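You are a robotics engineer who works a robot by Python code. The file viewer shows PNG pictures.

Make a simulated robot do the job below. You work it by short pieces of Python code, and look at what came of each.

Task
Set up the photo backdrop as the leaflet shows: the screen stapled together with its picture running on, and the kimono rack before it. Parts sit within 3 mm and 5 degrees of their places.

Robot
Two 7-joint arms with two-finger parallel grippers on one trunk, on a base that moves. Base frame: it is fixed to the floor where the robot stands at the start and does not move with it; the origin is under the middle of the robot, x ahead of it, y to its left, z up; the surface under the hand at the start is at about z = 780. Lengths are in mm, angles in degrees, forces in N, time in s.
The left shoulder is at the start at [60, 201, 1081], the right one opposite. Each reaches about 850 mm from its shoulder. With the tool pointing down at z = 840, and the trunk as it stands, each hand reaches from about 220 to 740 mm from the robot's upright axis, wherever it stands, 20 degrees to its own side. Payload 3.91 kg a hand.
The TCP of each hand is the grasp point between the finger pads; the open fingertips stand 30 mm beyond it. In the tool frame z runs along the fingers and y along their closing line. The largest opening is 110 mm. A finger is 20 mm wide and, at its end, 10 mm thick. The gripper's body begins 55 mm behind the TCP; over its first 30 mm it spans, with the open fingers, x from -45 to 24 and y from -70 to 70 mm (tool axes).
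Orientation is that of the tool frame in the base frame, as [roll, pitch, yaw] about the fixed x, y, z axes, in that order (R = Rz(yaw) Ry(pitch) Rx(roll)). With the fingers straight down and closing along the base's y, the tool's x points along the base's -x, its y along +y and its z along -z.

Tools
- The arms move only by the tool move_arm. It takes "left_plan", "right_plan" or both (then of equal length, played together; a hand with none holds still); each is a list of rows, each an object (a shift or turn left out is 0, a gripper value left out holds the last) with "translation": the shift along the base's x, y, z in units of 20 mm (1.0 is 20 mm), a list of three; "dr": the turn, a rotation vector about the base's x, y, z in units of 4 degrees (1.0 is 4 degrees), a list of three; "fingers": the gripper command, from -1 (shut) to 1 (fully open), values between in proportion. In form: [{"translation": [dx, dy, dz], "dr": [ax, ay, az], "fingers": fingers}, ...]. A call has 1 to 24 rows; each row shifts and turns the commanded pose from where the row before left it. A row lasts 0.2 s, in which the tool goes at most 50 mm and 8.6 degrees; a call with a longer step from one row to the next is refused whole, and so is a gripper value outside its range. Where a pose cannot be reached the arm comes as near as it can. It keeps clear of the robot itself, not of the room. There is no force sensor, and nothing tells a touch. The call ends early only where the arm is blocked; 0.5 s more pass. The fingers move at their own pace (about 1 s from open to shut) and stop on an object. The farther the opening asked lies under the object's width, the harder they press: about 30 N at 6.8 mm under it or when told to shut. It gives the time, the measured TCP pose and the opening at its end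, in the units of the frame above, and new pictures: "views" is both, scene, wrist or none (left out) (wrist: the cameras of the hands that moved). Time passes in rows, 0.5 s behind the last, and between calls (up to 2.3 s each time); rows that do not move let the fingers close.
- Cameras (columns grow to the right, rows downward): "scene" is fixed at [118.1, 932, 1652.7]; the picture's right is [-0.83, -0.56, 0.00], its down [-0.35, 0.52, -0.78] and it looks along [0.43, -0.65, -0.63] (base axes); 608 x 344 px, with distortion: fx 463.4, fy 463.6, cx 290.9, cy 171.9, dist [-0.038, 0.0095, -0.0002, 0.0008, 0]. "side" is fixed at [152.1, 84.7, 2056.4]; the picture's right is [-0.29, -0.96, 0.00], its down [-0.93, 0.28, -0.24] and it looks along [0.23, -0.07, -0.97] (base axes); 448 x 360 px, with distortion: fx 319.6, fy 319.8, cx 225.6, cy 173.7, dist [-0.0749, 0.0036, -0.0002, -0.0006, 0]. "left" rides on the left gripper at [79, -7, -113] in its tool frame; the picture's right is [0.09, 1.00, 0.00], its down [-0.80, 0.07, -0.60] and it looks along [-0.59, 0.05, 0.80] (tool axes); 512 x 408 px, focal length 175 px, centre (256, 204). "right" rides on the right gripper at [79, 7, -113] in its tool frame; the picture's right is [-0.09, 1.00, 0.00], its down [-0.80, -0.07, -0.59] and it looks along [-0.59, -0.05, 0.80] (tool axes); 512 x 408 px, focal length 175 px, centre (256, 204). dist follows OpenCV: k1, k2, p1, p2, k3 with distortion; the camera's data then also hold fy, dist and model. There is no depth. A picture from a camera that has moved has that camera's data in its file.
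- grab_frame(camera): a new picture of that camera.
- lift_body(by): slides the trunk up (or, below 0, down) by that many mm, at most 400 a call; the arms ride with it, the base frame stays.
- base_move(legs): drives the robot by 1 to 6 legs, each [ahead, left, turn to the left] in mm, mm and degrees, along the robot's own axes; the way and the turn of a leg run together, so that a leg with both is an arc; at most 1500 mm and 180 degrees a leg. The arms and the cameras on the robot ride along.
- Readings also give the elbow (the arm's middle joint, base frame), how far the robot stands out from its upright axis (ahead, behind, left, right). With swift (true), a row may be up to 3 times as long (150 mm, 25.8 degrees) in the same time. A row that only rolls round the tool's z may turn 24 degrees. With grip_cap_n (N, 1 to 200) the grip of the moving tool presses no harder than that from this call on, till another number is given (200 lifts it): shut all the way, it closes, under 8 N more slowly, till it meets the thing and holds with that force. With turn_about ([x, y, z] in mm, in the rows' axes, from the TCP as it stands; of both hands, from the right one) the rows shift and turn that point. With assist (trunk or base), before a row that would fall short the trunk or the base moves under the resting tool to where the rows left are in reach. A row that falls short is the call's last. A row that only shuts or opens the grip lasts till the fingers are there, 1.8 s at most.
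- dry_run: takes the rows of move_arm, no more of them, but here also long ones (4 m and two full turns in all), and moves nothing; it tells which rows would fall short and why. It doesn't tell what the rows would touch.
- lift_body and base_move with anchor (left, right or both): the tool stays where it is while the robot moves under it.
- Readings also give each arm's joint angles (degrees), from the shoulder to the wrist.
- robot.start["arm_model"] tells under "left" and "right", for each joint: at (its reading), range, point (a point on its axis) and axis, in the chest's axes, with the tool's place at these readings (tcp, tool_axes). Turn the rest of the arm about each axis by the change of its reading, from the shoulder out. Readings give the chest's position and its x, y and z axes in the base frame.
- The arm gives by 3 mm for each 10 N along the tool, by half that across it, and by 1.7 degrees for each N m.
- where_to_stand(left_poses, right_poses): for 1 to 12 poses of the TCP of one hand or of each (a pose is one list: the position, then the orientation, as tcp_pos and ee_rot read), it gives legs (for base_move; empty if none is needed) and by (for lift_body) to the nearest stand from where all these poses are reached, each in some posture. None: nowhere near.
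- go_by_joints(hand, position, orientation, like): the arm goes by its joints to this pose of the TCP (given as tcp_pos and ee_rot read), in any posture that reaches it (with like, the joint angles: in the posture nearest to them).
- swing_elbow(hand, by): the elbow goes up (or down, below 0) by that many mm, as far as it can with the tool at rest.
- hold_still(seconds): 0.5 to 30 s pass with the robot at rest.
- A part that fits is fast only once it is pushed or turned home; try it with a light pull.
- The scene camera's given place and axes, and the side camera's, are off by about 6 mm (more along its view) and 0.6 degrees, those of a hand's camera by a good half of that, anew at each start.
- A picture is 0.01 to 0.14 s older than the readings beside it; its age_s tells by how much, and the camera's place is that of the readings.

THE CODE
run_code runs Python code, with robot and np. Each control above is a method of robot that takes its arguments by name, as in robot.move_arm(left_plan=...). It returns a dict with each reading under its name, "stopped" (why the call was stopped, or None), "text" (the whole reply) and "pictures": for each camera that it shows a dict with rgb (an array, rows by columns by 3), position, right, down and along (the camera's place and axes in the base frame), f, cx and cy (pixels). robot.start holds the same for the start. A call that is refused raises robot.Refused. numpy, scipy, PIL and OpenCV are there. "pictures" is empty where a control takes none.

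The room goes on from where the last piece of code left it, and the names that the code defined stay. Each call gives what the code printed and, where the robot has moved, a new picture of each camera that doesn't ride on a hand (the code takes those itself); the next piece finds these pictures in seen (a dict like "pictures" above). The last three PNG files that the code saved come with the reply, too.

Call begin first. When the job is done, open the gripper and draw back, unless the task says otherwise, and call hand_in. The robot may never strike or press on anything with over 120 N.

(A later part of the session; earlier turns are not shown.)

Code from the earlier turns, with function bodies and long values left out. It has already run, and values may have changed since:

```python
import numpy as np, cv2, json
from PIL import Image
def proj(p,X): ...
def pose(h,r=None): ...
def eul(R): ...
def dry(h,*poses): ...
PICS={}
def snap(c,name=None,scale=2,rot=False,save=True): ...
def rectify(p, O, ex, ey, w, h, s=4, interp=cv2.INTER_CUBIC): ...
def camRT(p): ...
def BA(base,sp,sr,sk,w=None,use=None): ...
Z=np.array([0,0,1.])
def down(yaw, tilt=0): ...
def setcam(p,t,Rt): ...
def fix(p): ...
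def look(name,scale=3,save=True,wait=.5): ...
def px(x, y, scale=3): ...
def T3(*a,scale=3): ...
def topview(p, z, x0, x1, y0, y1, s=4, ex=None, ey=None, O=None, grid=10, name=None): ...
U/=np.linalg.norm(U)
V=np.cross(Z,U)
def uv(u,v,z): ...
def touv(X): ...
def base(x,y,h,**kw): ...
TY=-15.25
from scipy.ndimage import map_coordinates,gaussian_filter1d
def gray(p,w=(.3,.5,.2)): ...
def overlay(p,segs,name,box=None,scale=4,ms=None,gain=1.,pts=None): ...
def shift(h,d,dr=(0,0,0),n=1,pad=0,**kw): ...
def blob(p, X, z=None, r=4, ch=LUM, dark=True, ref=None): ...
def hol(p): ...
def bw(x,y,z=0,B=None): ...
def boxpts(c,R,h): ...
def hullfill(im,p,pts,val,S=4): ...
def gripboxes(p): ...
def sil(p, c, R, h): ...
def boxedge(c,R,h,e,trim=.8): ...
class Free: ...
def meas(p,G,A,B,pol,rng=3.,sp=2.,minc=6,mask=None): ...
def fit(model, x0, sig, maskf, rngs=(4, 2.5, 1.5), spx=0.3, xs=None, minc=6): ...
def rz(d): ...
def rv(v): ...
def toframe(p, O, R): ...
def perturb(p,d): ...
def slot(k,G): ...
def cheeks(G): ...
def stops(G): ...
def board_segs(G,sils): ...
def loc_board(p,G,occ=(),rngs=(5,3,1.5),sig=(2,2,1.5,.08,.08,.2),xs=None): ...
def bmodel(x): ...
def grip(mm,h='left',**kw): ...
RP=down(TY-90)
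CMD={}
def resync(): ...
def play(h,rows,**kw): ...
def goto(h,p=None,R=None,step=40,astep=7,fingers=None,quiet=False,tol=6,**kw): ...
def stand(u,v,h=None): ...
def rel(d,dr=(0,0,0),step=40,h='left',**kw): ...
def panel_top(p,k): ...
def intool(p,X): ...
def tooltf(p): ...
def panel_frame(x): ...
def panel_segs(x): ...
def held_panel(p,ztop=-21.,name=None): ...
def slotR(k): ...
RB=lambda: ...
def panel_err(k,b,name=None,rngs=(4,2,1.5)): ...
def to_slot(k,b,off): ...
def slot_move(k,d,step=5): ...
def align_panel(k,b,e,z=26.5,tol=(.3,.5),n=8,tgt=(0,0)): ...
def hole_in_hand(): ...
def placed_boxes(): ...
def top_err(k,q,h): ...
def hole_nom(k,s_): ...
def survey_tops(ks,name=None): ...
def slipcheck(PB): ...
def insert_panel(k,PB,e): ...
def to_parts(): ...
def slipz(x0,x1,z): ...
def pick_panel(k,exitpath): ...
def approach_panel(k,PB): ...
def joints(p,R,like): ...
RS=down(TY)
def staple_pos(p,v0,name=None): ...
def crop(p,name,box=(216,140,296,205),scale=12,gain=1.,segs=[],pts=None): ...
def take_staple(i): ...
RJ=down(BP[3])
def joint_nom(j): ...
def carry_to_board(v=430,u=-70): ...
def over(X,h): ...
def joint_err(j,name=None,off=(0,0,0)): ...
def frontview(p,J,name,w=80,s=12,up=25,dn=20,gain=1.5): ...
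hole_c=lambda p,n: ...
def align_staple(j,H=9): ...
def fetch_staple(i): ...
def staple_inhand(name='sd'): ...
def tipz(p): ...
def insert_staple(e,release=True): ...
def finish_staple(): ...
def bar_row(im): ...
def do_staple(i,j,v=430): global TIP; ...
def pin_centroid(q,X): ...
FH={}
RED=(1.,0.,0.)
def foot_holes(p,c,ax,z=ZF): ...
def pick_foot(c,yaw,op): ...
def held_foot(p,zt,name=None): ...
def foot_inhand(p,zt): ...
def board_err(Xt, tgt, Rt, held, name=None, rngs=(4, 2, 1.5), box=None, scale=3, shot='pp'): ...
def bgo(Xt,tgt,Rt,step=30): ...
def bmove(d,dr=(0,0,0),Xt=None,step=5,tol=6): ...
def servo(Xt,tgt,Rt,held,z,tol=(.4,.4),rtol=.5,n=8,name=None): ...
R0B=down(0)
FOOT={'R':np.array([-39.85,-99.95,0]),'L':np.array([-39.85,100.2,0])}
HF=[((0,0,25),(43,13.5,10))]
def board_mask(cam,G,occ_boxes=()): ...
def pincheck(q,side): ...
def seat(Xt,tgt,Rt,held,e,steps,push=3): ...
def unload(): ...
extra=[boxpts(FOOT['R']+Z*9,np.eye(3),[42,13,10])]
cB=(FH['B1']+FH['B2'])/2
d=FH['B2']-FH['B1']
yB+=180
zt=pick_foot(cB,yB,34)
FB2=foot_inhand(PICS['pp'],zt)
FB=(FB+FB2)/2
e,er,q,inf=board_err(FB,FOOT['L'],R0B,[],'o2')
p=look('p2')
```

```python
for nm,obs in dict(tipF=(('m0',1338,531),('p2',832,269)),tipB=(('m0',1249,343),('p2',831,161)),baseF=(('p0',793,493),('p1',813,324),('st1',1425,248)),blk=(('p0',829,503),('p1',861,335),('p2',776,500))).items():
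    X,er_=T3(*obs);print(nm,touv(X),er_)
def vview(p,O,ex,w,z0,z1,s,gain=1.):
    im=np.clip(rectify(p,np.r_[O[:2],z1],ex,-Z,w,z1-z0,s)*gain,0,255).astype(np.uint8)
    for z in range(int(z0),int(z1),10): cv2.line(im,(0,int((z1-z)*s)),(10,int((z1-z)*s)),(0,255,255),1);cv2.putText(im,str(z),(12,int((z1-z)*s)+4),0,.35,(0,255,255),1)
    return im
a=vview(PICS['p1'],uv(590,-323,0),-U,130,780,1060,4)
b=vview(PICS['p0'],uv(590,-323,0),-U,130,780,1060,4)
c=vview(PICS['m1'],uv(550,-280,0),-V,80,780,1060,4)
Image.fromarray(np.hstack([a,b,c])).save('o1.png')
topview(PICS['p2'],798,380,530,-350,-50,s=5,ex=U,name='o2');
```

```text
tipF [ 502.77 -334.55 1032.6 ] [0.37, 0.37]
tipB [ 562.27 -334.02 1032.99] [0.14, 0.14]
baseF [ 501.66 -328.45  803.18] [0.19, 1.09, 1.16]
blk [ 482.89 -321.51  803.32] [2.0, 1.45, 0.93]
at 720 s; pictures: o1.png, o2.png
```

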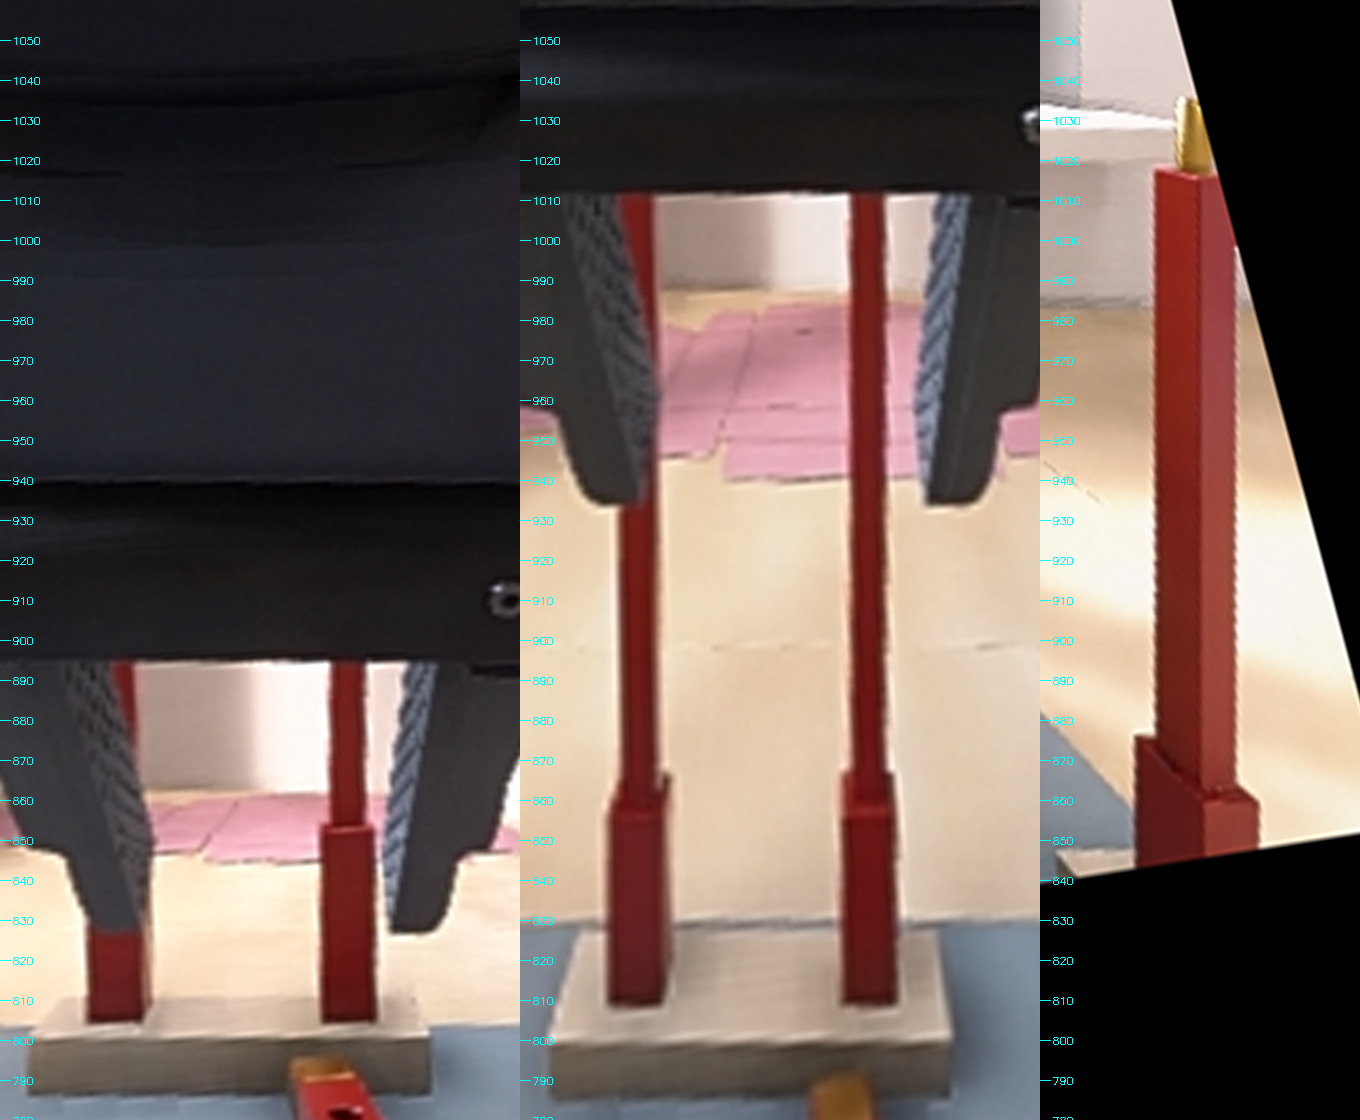

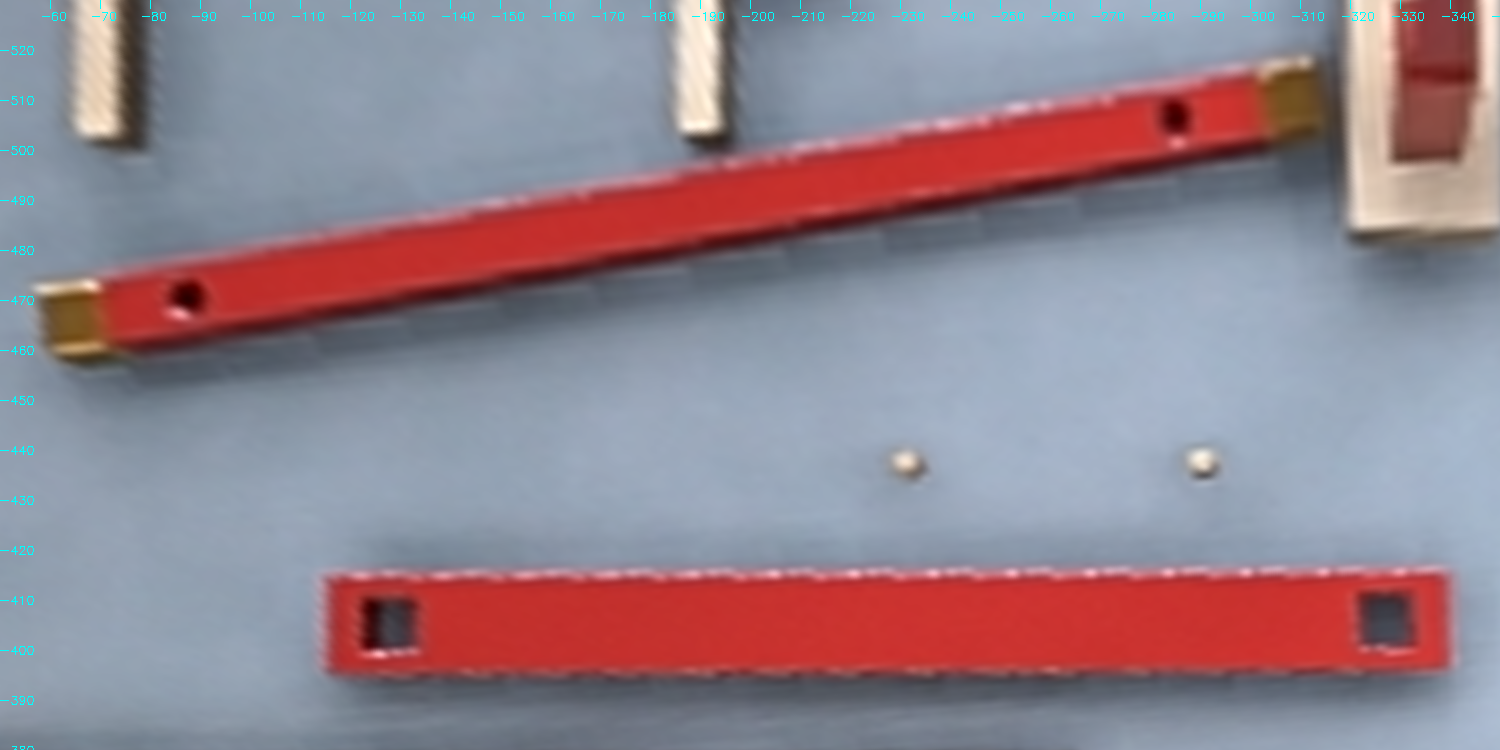

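```python
POST={'F':(502.7,-334.3),'B':(562.3,-334.1)}
goto('left',uv(*POST['F'],1100),RS,fingers=32/55-1);goto('left',uv(*POST['F'],1072),RS,step=15);p=look('pa',save=False)
def post_segs(x,zs=(855,1015),ht=5,lo=(805,851),hl=7):
    c=uv(x[0],x[1],0);S=[]
    for s_ in(-1,1):
        for a,b in((zs[0]+25,940),(940,980),(980,zs[1]-3)): S.append((c-U*ht+V*s_*ht+Z*a,c-U*ht+V*s_*ht+Z*b,V*s_,(0,.5,.5)))
    return S
def post_pts(c): return [c+U*a*5+V*b*5+Z*1017 for a in(-1,1) for b in(-1,1)]+[c+Z*1034]+[c-U*7+V*b*7+Z*z for b in(-1,1) for z in(803,853)]
crop(p,'o1',box=(216,80,296,200),scale=9,pts=post_pts(uv(*POST['F'],0)));print(touv(p['T'][0]))
```

```text
left [ 398.5 -456.3 1098.9] [179.9  -0.3 164.5] gap 32.2 J [ -4  34 -18  72 -10  72  39] t 720.7
left [ 399.8 -455.5 1071.5] [179.9  -0.3 164.6] gap 32.2 J [ -3  36 -18  74 -10  68  38] t 721.6
[ 504.8  -334.85 1071.08]
at 722 s; pictures: scene, side, o1.png
```

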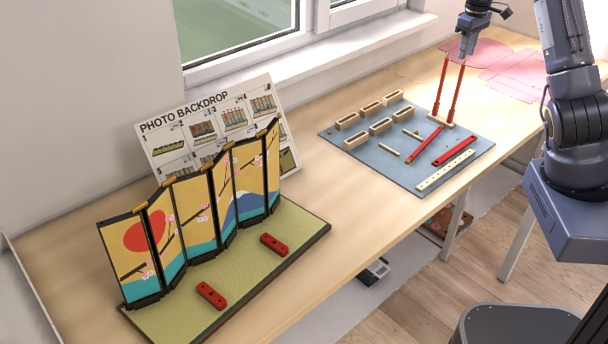

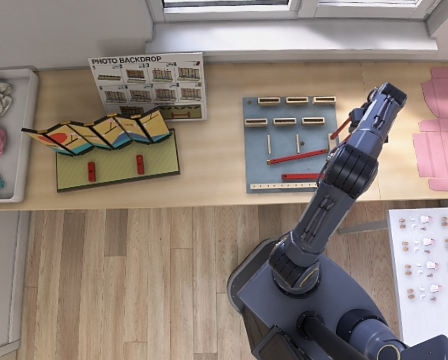

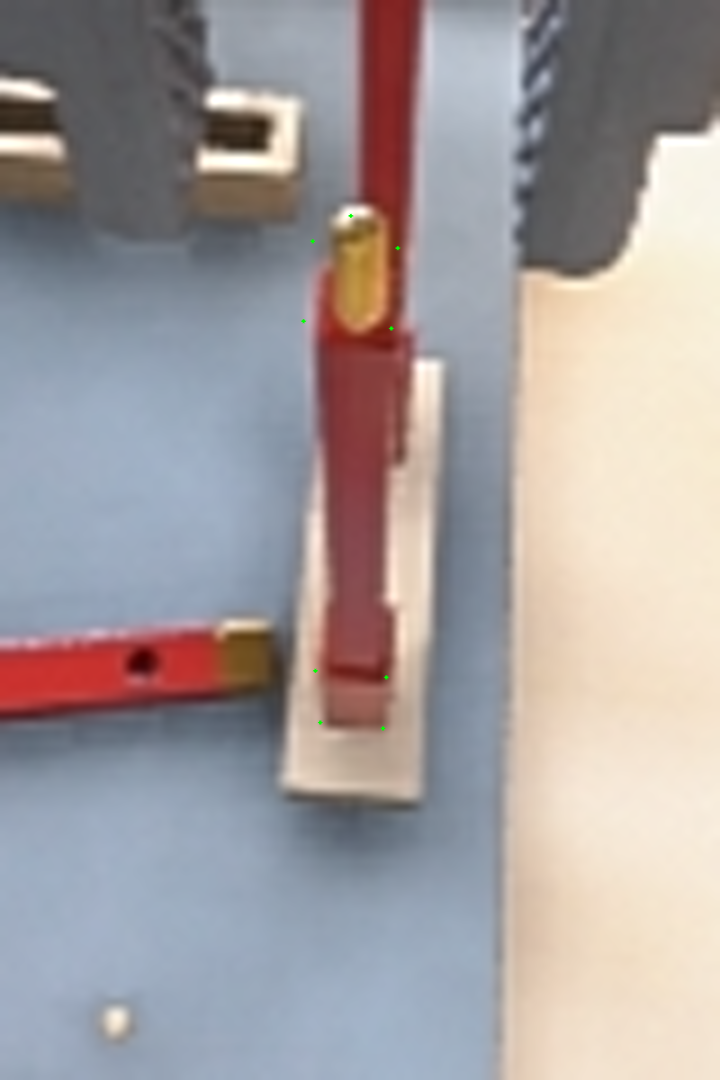

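```python
def post_y(p,z0=-10,z1=100,x=0,ht=4.8,name=None):
    q=tooltf(p)
    def segs(v):
        return [((x+ht,v[0]+s_*v[1],a),(x+ht,v[0]+s_*v[1],b),(0,s_,0),(0,.5,.5)) for s_ in(-1,1) for a,b in((z0,(z0+z1)/2),((z0+z1)/2,z1))]
    v,inf=fit(lambda v:[(q,segs(v))],[0,ht],[3,.5],lambda *a:None,(5,2.5,1.5),spx=.2)
    if name: overlay(q,segs(v),name,box=(216,80,296,220),scale=7,ms=inf['ms'])
    print('post y, half width',v,inf['rep']);return v[0]
rel(uv(502.7,-335.3,0)-p['T'][0]*[1,1,0]);rel([0,0,998-p['T'][0][2]],step=12);p=look('pb',save=False);print(touv(p['T'][0]))
y=post_y(p,20,120,name='o1')
```

```text
[ 501.26 -335.12  996.69]
post y, half width [-0.19  4.83] [(0, 0, 7, 1.94), (0, 1, 7, -0.1), (0, 2, 11, 0.0), (0, 3, 7, 0.02)]
at 725 s; pictures: scene, side, o1.png
```

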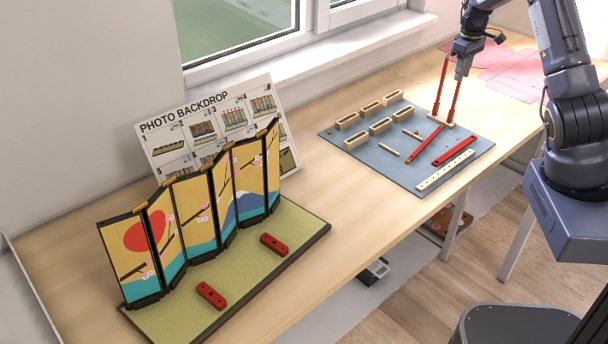

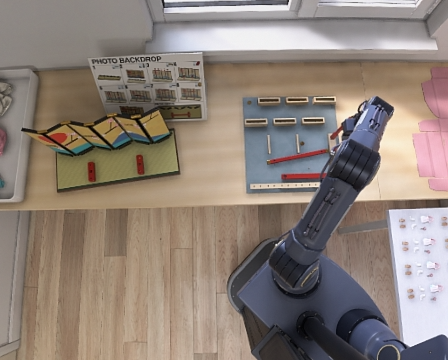

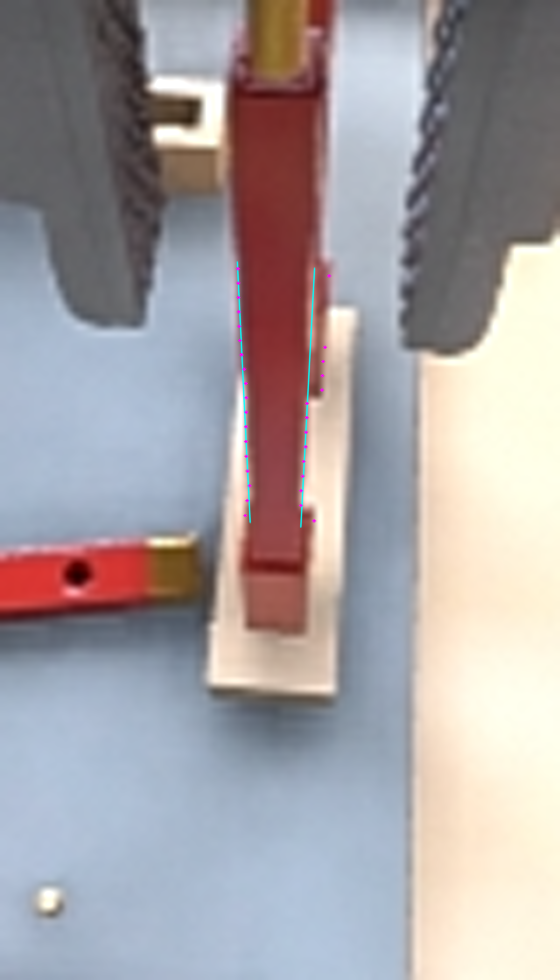

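```python
grip(0);p=look('pc',save=False);print(touv(p['T'][0]),eul(p['T'][1]));zg=p['T'][0][2]
rel([0,0,22],step=5);rel([0,0,50],step=15);p=look('pd',save=False)
goto('left',uv(470,-300,1070),RS,step=20,quiet=True)
goto('left',uv(450,110,1070),RS,step=25);p=look('pe',save=False)
Image.fromarray(np.hstack([crop(PICS[n],None,box=(236,105,276,220),scale=10) for n in('pc','pd','pe')])).save('o1.png')
ps=snap('scene','sc',save=False);print(proj(ps,pose('left')[0]-Z*200))
u_,v_=proj(ps,pose('left')[0]-Z*170)[0].astype(int)
Image.fromarray(ps['rgb'][v_-30:v_+30,u_-25:u_+25]).resize((750,900),Image.BICUBIC).save('o2.png')
```

```text
gap 9.2
[ 501.25 -334.98  996.98] [179.86  -0.33 164.63]
left [ 462.6  -13.9 1068.5] [179.9  -0.3 164.5] gap 9.2 J [ 34   8 -38  97  -2  58 -24] t 734.4
[[379.52 169.39]]
at 735 s; pictures: scene, side, o1.png, o2.png
```

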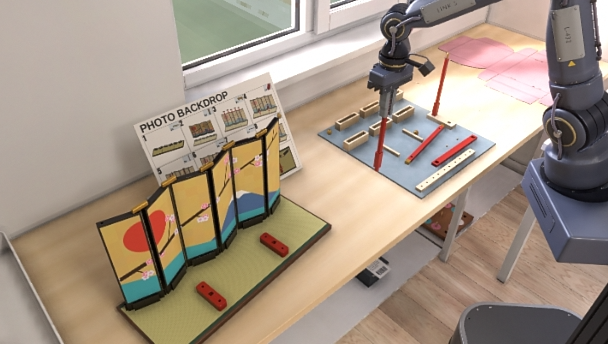

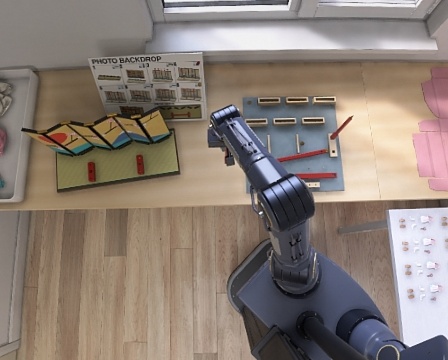

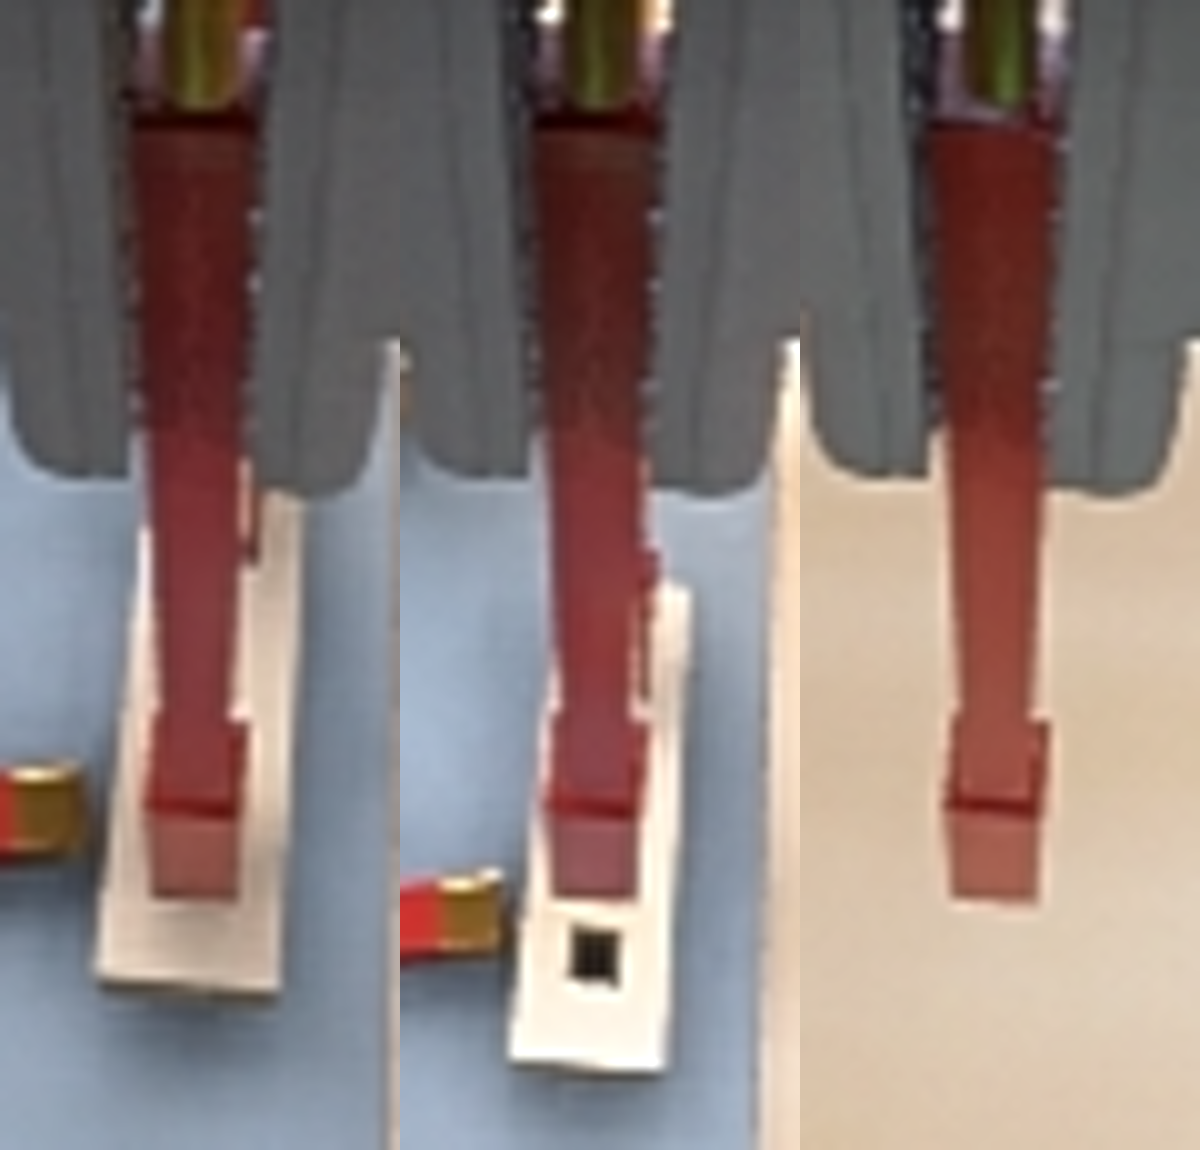

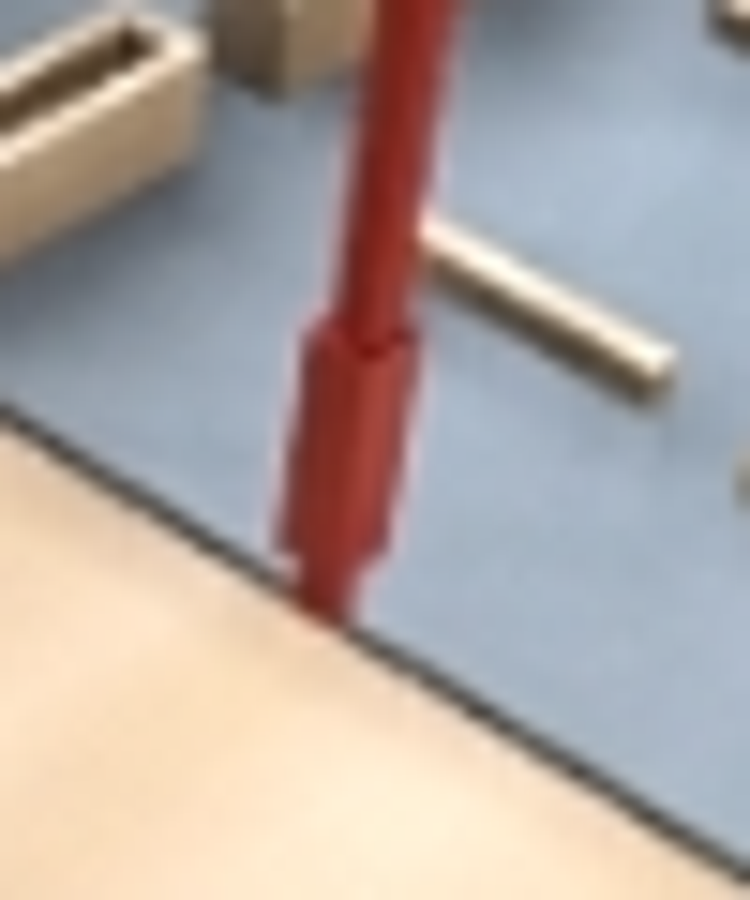

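```python
GBL=(0,.5,.5)
def held_post(p,zb,name=None):
    q=tooltf(p)
    def segs(v):
        x,y,hl=v;S=[((x+hl,y-hl*.55,zb),(x+hl,y+hl*.55,zb),(1,0,0),GBL)]
        for s_ in(-1,1):
            S.append(((x+hl,y+s_*hl,zb-48),(x+hl,y+s_*hl,zb-8),(0,s_,0),GBL))
            S.append(((x-hl*.6,y+s_*hl,zb-50),(x+hl*.8,y+s_*hl,zb-50),(0,s_,0),GBL))
        return S
    v,inf=fit(lambda v:[(q,segs(v))],[0,0,7],[4,2,.5],lambda *a:None,(3,2,1.5),spx=.15)
    if name: overlay(q,segs(v),name,box=(236,105,276,150),scale=14,ms=inf['ms'])
    print('post end',v,inf['rep']);return v
def post_toprow(p):
    g=gray(p,RED);prof=g[195:215,253:260].mean(1);d=np.diff(gaussian_filter1d(cv2.resize(prof[:,None],(1,200),interpolation=cv2.INTER_CUBIC)[:,0],5));return 195+(np.argmin(d[20:-20])+20+1)/10-.5
zb=zg-803
for n in('pc','pd','pe'): v=held_post(PICS[n],zb,'o1');print(post_toprow(PICS[n]))
TB=np.array([v[0],v[1],zb+15])
HP=[((0,0,100),(8.5,8.5,112))]
SOCK={'R':FOOT['R']+[-.15,-.15,0],'L':FOOT['L']+[.45,.35,0]}
stand(-130,400,-45)
bgo(TB,SOCK['R']+[-30,0,70],R0B);bgo(TB,SOCK['R']+[0,0,45],R0B,15)
e,er,q,inf=board_err(TB,SOCK['R'],R0B,HP,'o2');held_post(PICS['pp'],zb);print(post_toprow(PICS['pp']))
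```

```text
post end [-1.32 -0.29  7.19] [(0, 0, 2, -0.0), (0, 1, 3, -0.02), (0, 2, 3, 0.02), (0, 3, 3, -0.06), (0, 4, 3, 0.01)]
206.4
post end [-1.09 -0.45  7.04] [(0, 0, 2, -0.01), (0, 1, 3, -0.07), (0, 2, 3, 0.08), (0, 3, 3, 0.06), (0, 4, 3, -0.08)]
206.4
post end [-1.22 -0.33  7.2 ] [(0, 0, 2, 0.01), (0, 1, 3, -0.08), (0, 2, 3, 0.1), (0, 3, 3, -0.12), (0, 4, 3, 0.04)]
208.8
stand [-133.66  413.61] -45.9 tcp [ 419.    687.36 1068.4 ]
err [ 0.44  0.25 46.53] rot [0.2  0.12 0.18] | corr [ 0.02 -0.06  0.6   0.02 -0.04 -0.04] n 213 mad 0.10 cmd-pos z -0.9
post end [-1.06 -2.04  8.98] [(0, 1, 3, 0.22), (0, 2, 4, -0.09), (0, 3, 3, -0.11), (0, 4, 4, 0.06)]
206.6
at 742 s; pictures: scene, side, o1.png, o2.png
```

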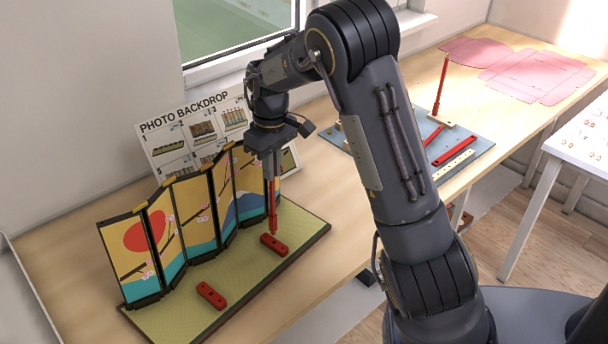

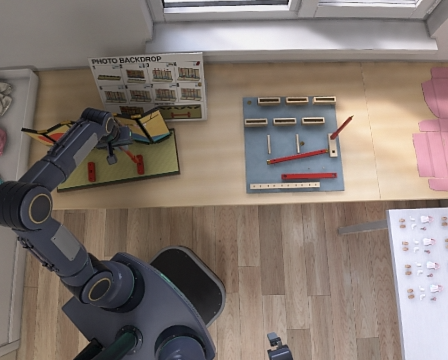

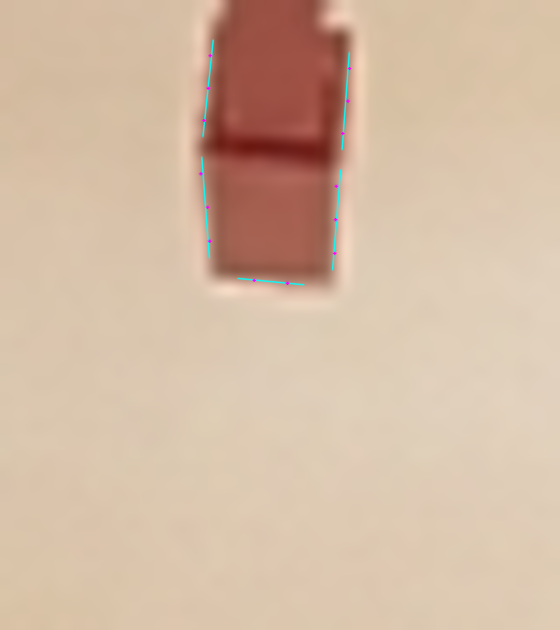

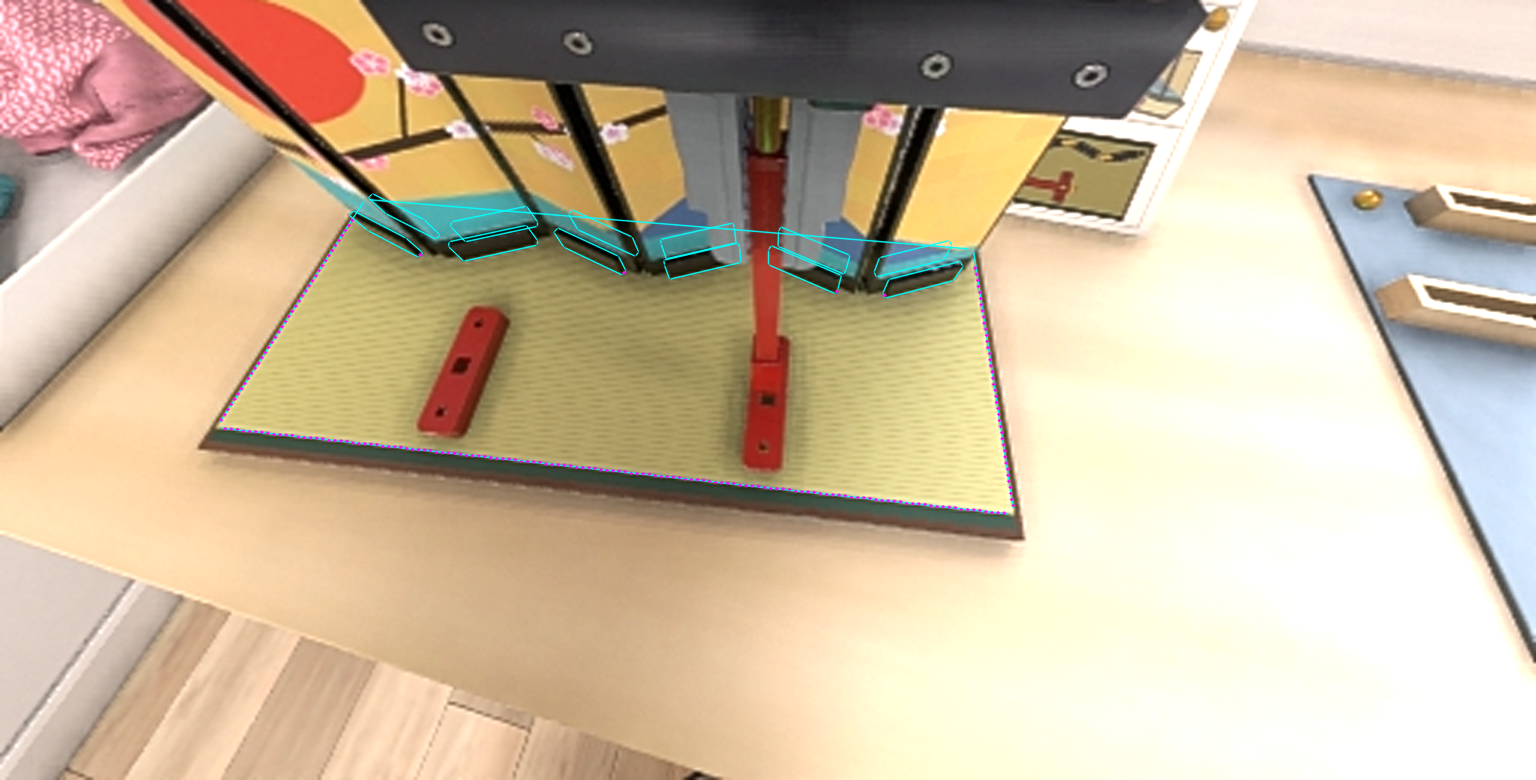

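```python
print('socket',blob(q,SOCK['R']+Z*17.5,r=7,ch=RED)-SOCK['R'])
e=servo(TB,SOCK['R'],R0B,HP,21,tol=(.35,.35),rtol=.5,n=12)
bmove([0,0,14-e[2]],step=2.5,tol=8);e,er,q,inf=board_err(TB,SOCK['R'],R0B,HP);print(post_toprow(PICS['pp']))
crop(PICS['pp'],'o1',box=(226,90,286,220),scale=8);
```

```text
socket [-1.89 -0.37 17.5 ]
err [ 0.46  0.26 46.54] rot [0.2  0.12 0.18] | corr [ 0.04 -0.05  0.6   0.01 -0.04 -0.04] n 212 mad 0.10 cmd-pos z -0.9
err [-0.68  0.46 20.88] rot [0.2  0.08 0.19] | corr [-0.6   0.09  0.63  0.03 -0.04 -0.07] n 224 mad 0.09 cmd-pos z -0.7
err [ 0.16 -0.09 21.3 ] rot [0.14 0.09 0.18] | corr [ 0.46  0.56  0.62  0.03 -0.05 -0.01] n 224 mad 0.10 cmd-pos z -1.1
err [-0.09 -0.47 13.18] rot [0.21 0.02 0.18] | corr [-0.58 -0.27  0.27  0.03 -0.03 -0.05] n 229 mad 0.09 cmd-pos z -0.6
206.6
at 747 s; pictures: scene, side, o1.png
```

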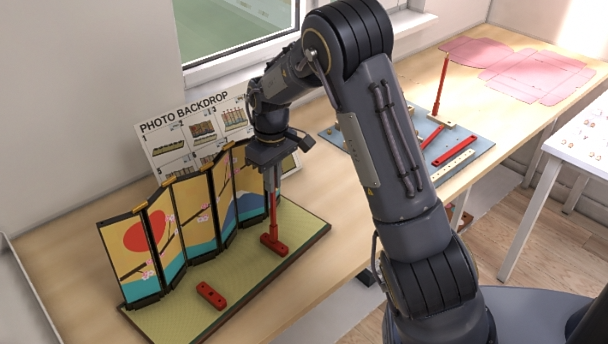

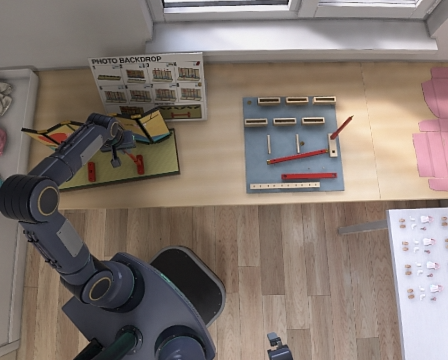

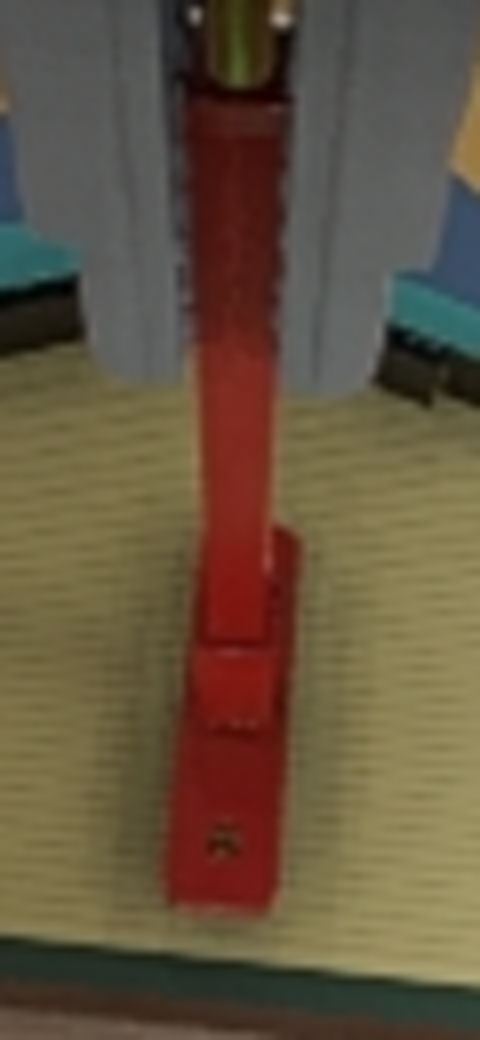

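```python
def seat_post(side,e):
    for z in(8,4.5,0,-2):
        bmove([-.5*e[0],-.5*e[1],(z-e[2]) if z>-1 else -2],step=2.5,tol=9);e,er,q,inf=board_err(TB,SOCK[side],R0B,HP)
        if z>3 and e[2]>z+2: bmove([0,0,e[2]-z],tol=9);raise RuntimeError('caught')
    print('top row',post_toprow(PICS['pp']));assert e[2]<4.5
    unload();grip(36);p=look('po',save=False);bmove([0,0,80],step=15)
    extra.append(boxpts(SOCK[side]+Z*125,np.eye(3),[8,8,125]))
seat_post('R',e)
goto('left',uv(400,480,1130),RS,fingers=32/55-1)
stand(-70,-160,-45)
goto('left',uv(*POST['B'],1100),RS);goto('left',uv(*POST['B'],1072),RS,step=15);p=look('pa',save=False)
crop(p,'o1',box=(216,80,296,200),scale=8,pts=post_pts(uv(*POST['B'],0)));print(touv(p['T'][0]))
```

```text
err [-0.29  0.54  7.92] rot [0.1  0.05 0.17] | corr [-0.8   0.96  0.87  0.05 -0.04 -0.03] n 234 mad 0.09 cmd-pos z 0.1
err [-0.6  -0.1   4.55] rot [0.21 0.08 0.18] | corr [ 0.07  0.42  0.57  0.04 -0.05  0.02] n 233 mad 0.09 cmd-pos z -0.3
err [-0.48 -0.03  4.06] rot [0.15 0.13 0.19] | corr [-0.5   0.25 -0.09  0.02 -0.04  0.02] n 235 mad 0.09 cmd-pos z -5.0
err [-0.45 -0.07  4.05] rot [0.14 0.13 0.2 ] | corr [-0.54  0.28 -0.09  0.02 -0.04  0.02] n 235 mad 0.09 cmd-pos z -7.0
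top row 206.6
gap 36.3
left [ 510.5  357.7 1129.4] [179.9   0.3 164.9] gap 32.3 J [  5  -1 -23 104 -20  68  24] t 757.4
stand [ -69.03 -162.78] -45.5 tcp [ 461.25  -94.75 1130.6 ]
left [ 451.9 -469.3 1098. ] [-180.     0.3  164.8] gap 32.3 J [ -1  37 -15  66 -11  74  38] t 763.0
left [ 453.8 -468.9 1070.7] [-180.     0.3  164.8] gap 32.3 J [  0  39 -15  69 -11  70  38] t 763.7
[ 561.31 -333.35 1069.58]
at 764 s; pictures: scene, side, o1.png
```

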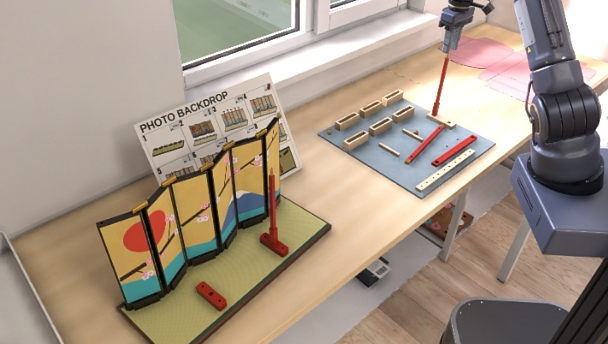

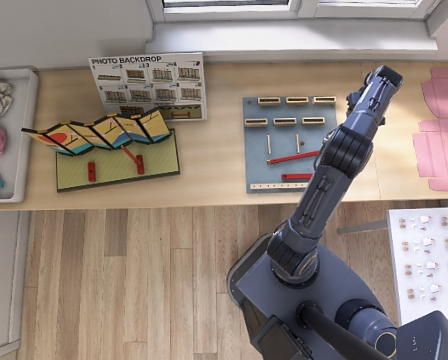

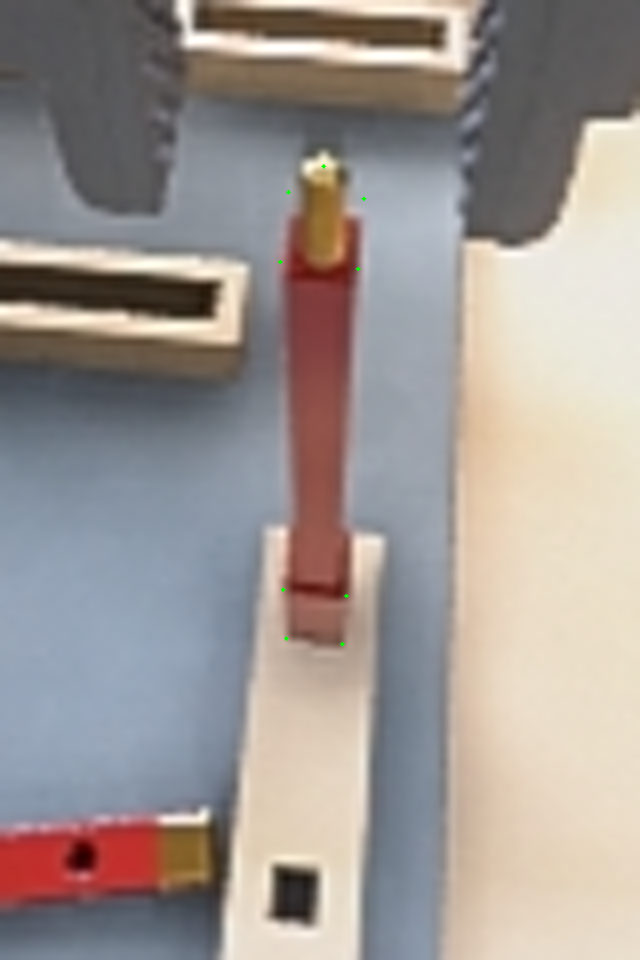

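```python
rel(uv(562.0,-334.2,0)-p['T'][0]*[1,1,0]);rel([0,0,998-p['T'][0][2]],step=12)
for i in range(3):
    p=look('pb',save=False);y=post_y(p,20,120);print(touv(p['T'][0]))
    if abs(y+.3)<.8: break
    rel(p['T'][1]@[0,(y+.3)*.8,0])
grip(0);p=look('pc',save=False);print(touv(p['T'][0]),eul(p['T'][1]));zg=p['T'][0][2];zb=zg-803
rel([0,0,22],step=5);rel([0,0,50],step=15)
goto('left',uv(470,-250,1070),RS,step=20,quiet=True)
goto('left',uv(440,110,1070),RS,step=25);p=look('pe',save=False)
for n in('pc','pe'): v=held_post(PICS[n],zb,'o1');print(post_toprow(PICS[n]))
TB=np.array([v[0],v[1],zb+15])
stand(-150,-100,-45)
stand(-150,520,-45)
bgo(TB,SOCK['L']+[-30,0,70],R0B,20);bgo(TB,SOCK['L']+[0,0,45],R0B,15)
e,er,q,inf=board_err(TB,SOCK['L'],R0B,HP,'o2');print(post_toprow(PICS['pp']))
Image.fromarray(np.hstack([crop(PICS[n],None,box=(236,105,276,220),scale=8) for n in('pc','pe','pp')])).save('o3.png')
```

```text
post y, half width [-0.13  4.74] [(0, 0, 11, 0.04), (0, 1, 6, -0.07), (0, 2, 11, -0.02), (0, 3, 7, 0.03)]
[ 561.59 -334.6   999.26]
gap 9.1
[ 561.72 -334.81  999.58] [-179.97    0.32  164.85]
left [ 451.3   -6.5 1069.6] [179.8   0.  164.7] gap 9.1 J [ 26   0 -44 105  -8  56 -22] t 776.1
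post end [ 0.43 -0.12  7.26] [(0, 0, 2, 0.01), (0, 1, 3, 0.06), (0, 2, 3, -0.04), (0, 3, 3, -0.04), (0, 4, 3, 0.09)]
205.2
post end [ 0.79 -0.29  7.19] [(0, 0, 2, 0.02), (0, 1, 3, 0.03), (0, 2, 3, 0.03), (0, 3, 3, -0.19), (0, 4, 3, 0.04)]
205.4
stand [-155.91  -96.49] -45.8 tcp [ 355.14  175.15 1071.3 ]
stand [-149.06  505.49] -45.5 tcp [ 362.48  782.55 1069.9 ]
err [-1.71  0.26 44.68] rot [-0.23 -0.08 -0.12] | corr [-0.84 -0.16  1.15 -0.04 -0.03 -0.06] n 213 mad 0.08 cmd-pos z 1.5
204.0
at 785 s; pictures: scene, side, o1.png, o2.png, o3.png
```

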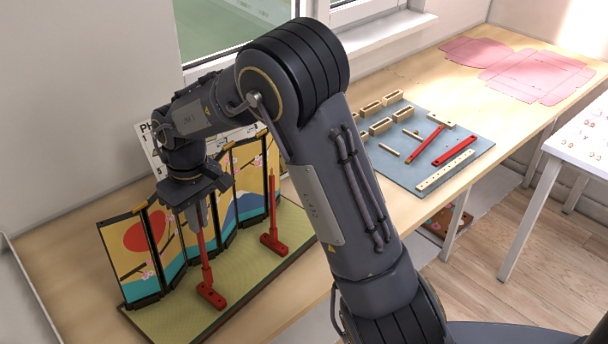

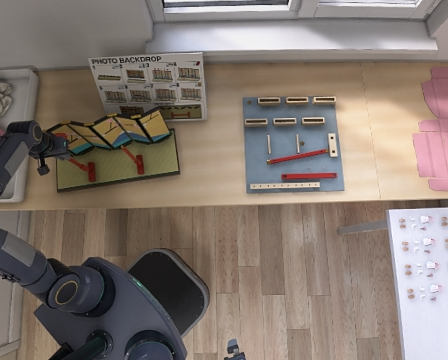

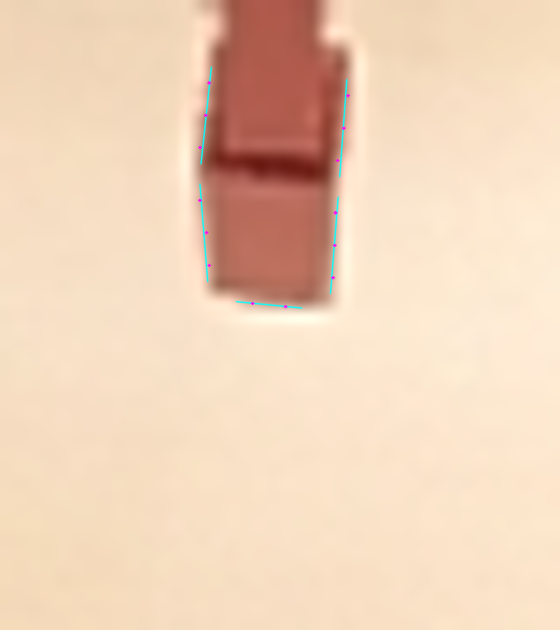

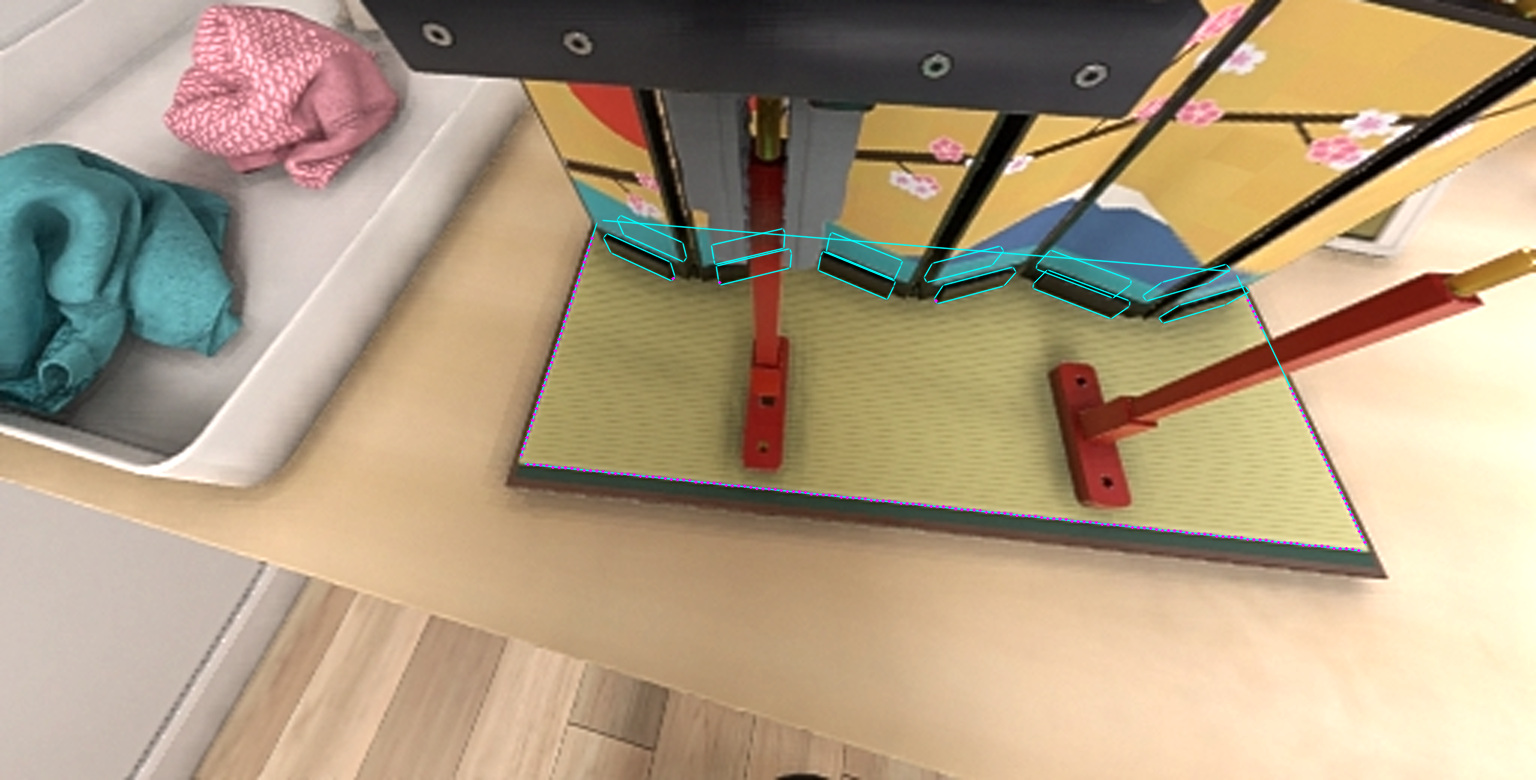

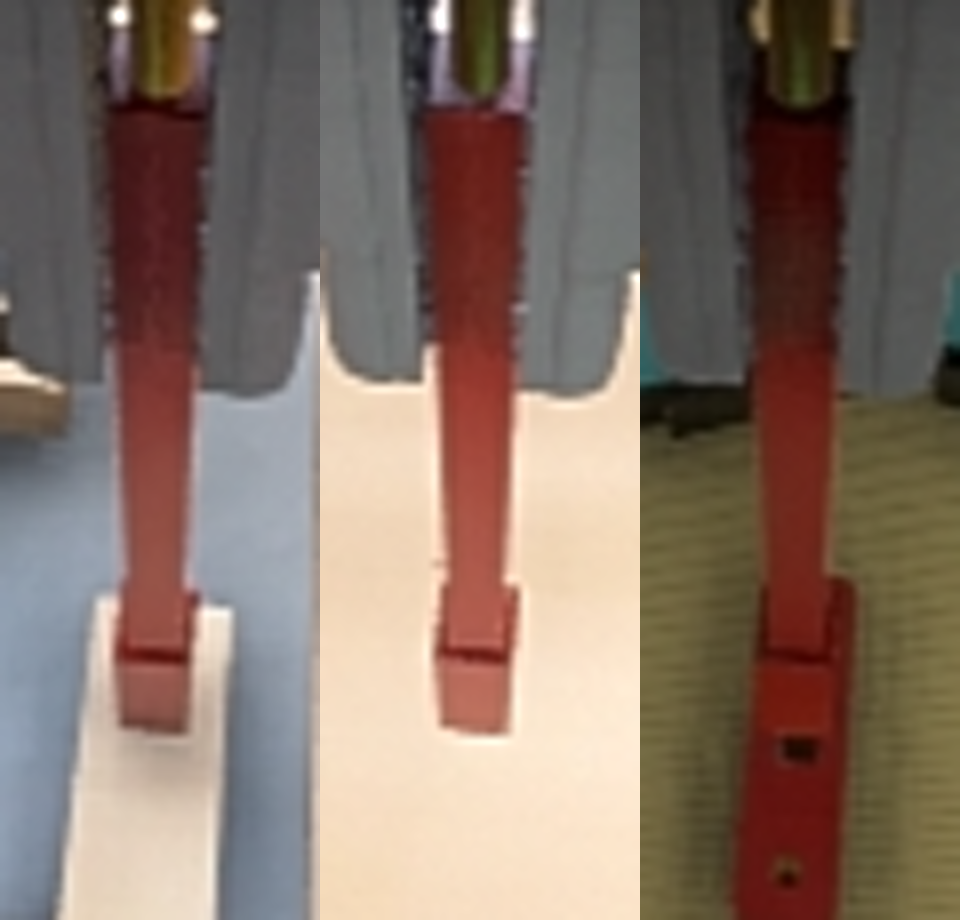

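```python
TB=np.array([.6,-.25,zb+16.2])
e=servo(TB,SOCK['L'],R0B,HP,21.5,tol=(.35,.35),rtol=.5,n=12)
bmove([0,0,14-e[2]],step=2.5,tol=8);e,er,q,inf=board_err(TB,SOCK['L'],R0B,HP);print(post_toprow(PICS['pp']))
assert e[2]<15.8
seat_post('L',e)
bmove([0,0,25],step=15)
goto('left',bw(5,0,320),RJ,fingers=1);e,er,q,inf=board_err(np.zeros(3),np.zeros(3),R0B,[],'o1',shot='rk0')
```

```text
err [-1.48  0.29 43.52] rot [-0.25 -0.08 -0.11] | corr [-0.81 -0.1   1.09 -0.04 -0.03 -0.06] n 213 mad 0.09 cmd-pos z 1.4
err [ 0.28 -0.91 22.52] rot [-0.24 -0.09 -0.11] | corr [-0.83 -0.78  0.39 -0.01 -0.02 -0.  ] n 226 mad 0.08 cmd-pos z -0.3
err [-0.23  0.31 21.76] rot [-0.26 -0.03 -0.11] | corr [-0.51  0.33  0.05 -0.01 -0.03  0.03] n 225 mad 0.09 cmd-pos z -0.7
err [ 0.05 -0.38 13.19] rot [-0.29 -0.03 -0.12] | corr [-0.76  0.21  0.54 -0.01 -0.03 -0.05] n 229 mad 0.08 cmd-pos z 0.6
203.9
err [0.04 0.19 9.07] rot [-0.32 -0.06 -0.12] | corr [-0.23  0.73  0.43 -0.01 -0.03 -0.01] n 234 mad 0.08 cmd-pos z -0.6
err [0.29 0.64 4.04] rot [-0.41  0.   -0.11] | corr [-0.51  0.97  0.59 -0.01 -0.05 -0.01] n 236 mad 0.09 cmd-pos z 0.1
err [0.12 0.56 3.35] rot [-0.35 -0.16 -0.12] | corr [-0.49  0.46 -0.21  0.01 -0.01 -0.07] n 236 mad 0.07 cmd-pos z -4.1
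err [0.18 0.06 3.7 ] rot [-0.04 -0.14 -0.14] | corr [ 0.22  0.54  0.47 -0.01 -0.05 -0.01] n 239 mad 0.09 cmd-pos z -5.7
top row 204.0
gap 36.4
left [ 625.8  413.8 1116.8] [-179.7    0.   172.3] gap 109.9 J [ 10  19 -29  81  -7  70  18] t 802.2
err [  2.88   0.23 320.81] rot [-0.22 -0.05 -0.07] | corr [ 0.41  0.44  0.81  0.01 -0.03 -0.07] n 188 mad 0.10 cmd-pos z 0.0
at 803 s; pictures: scene, side, o1.png
```

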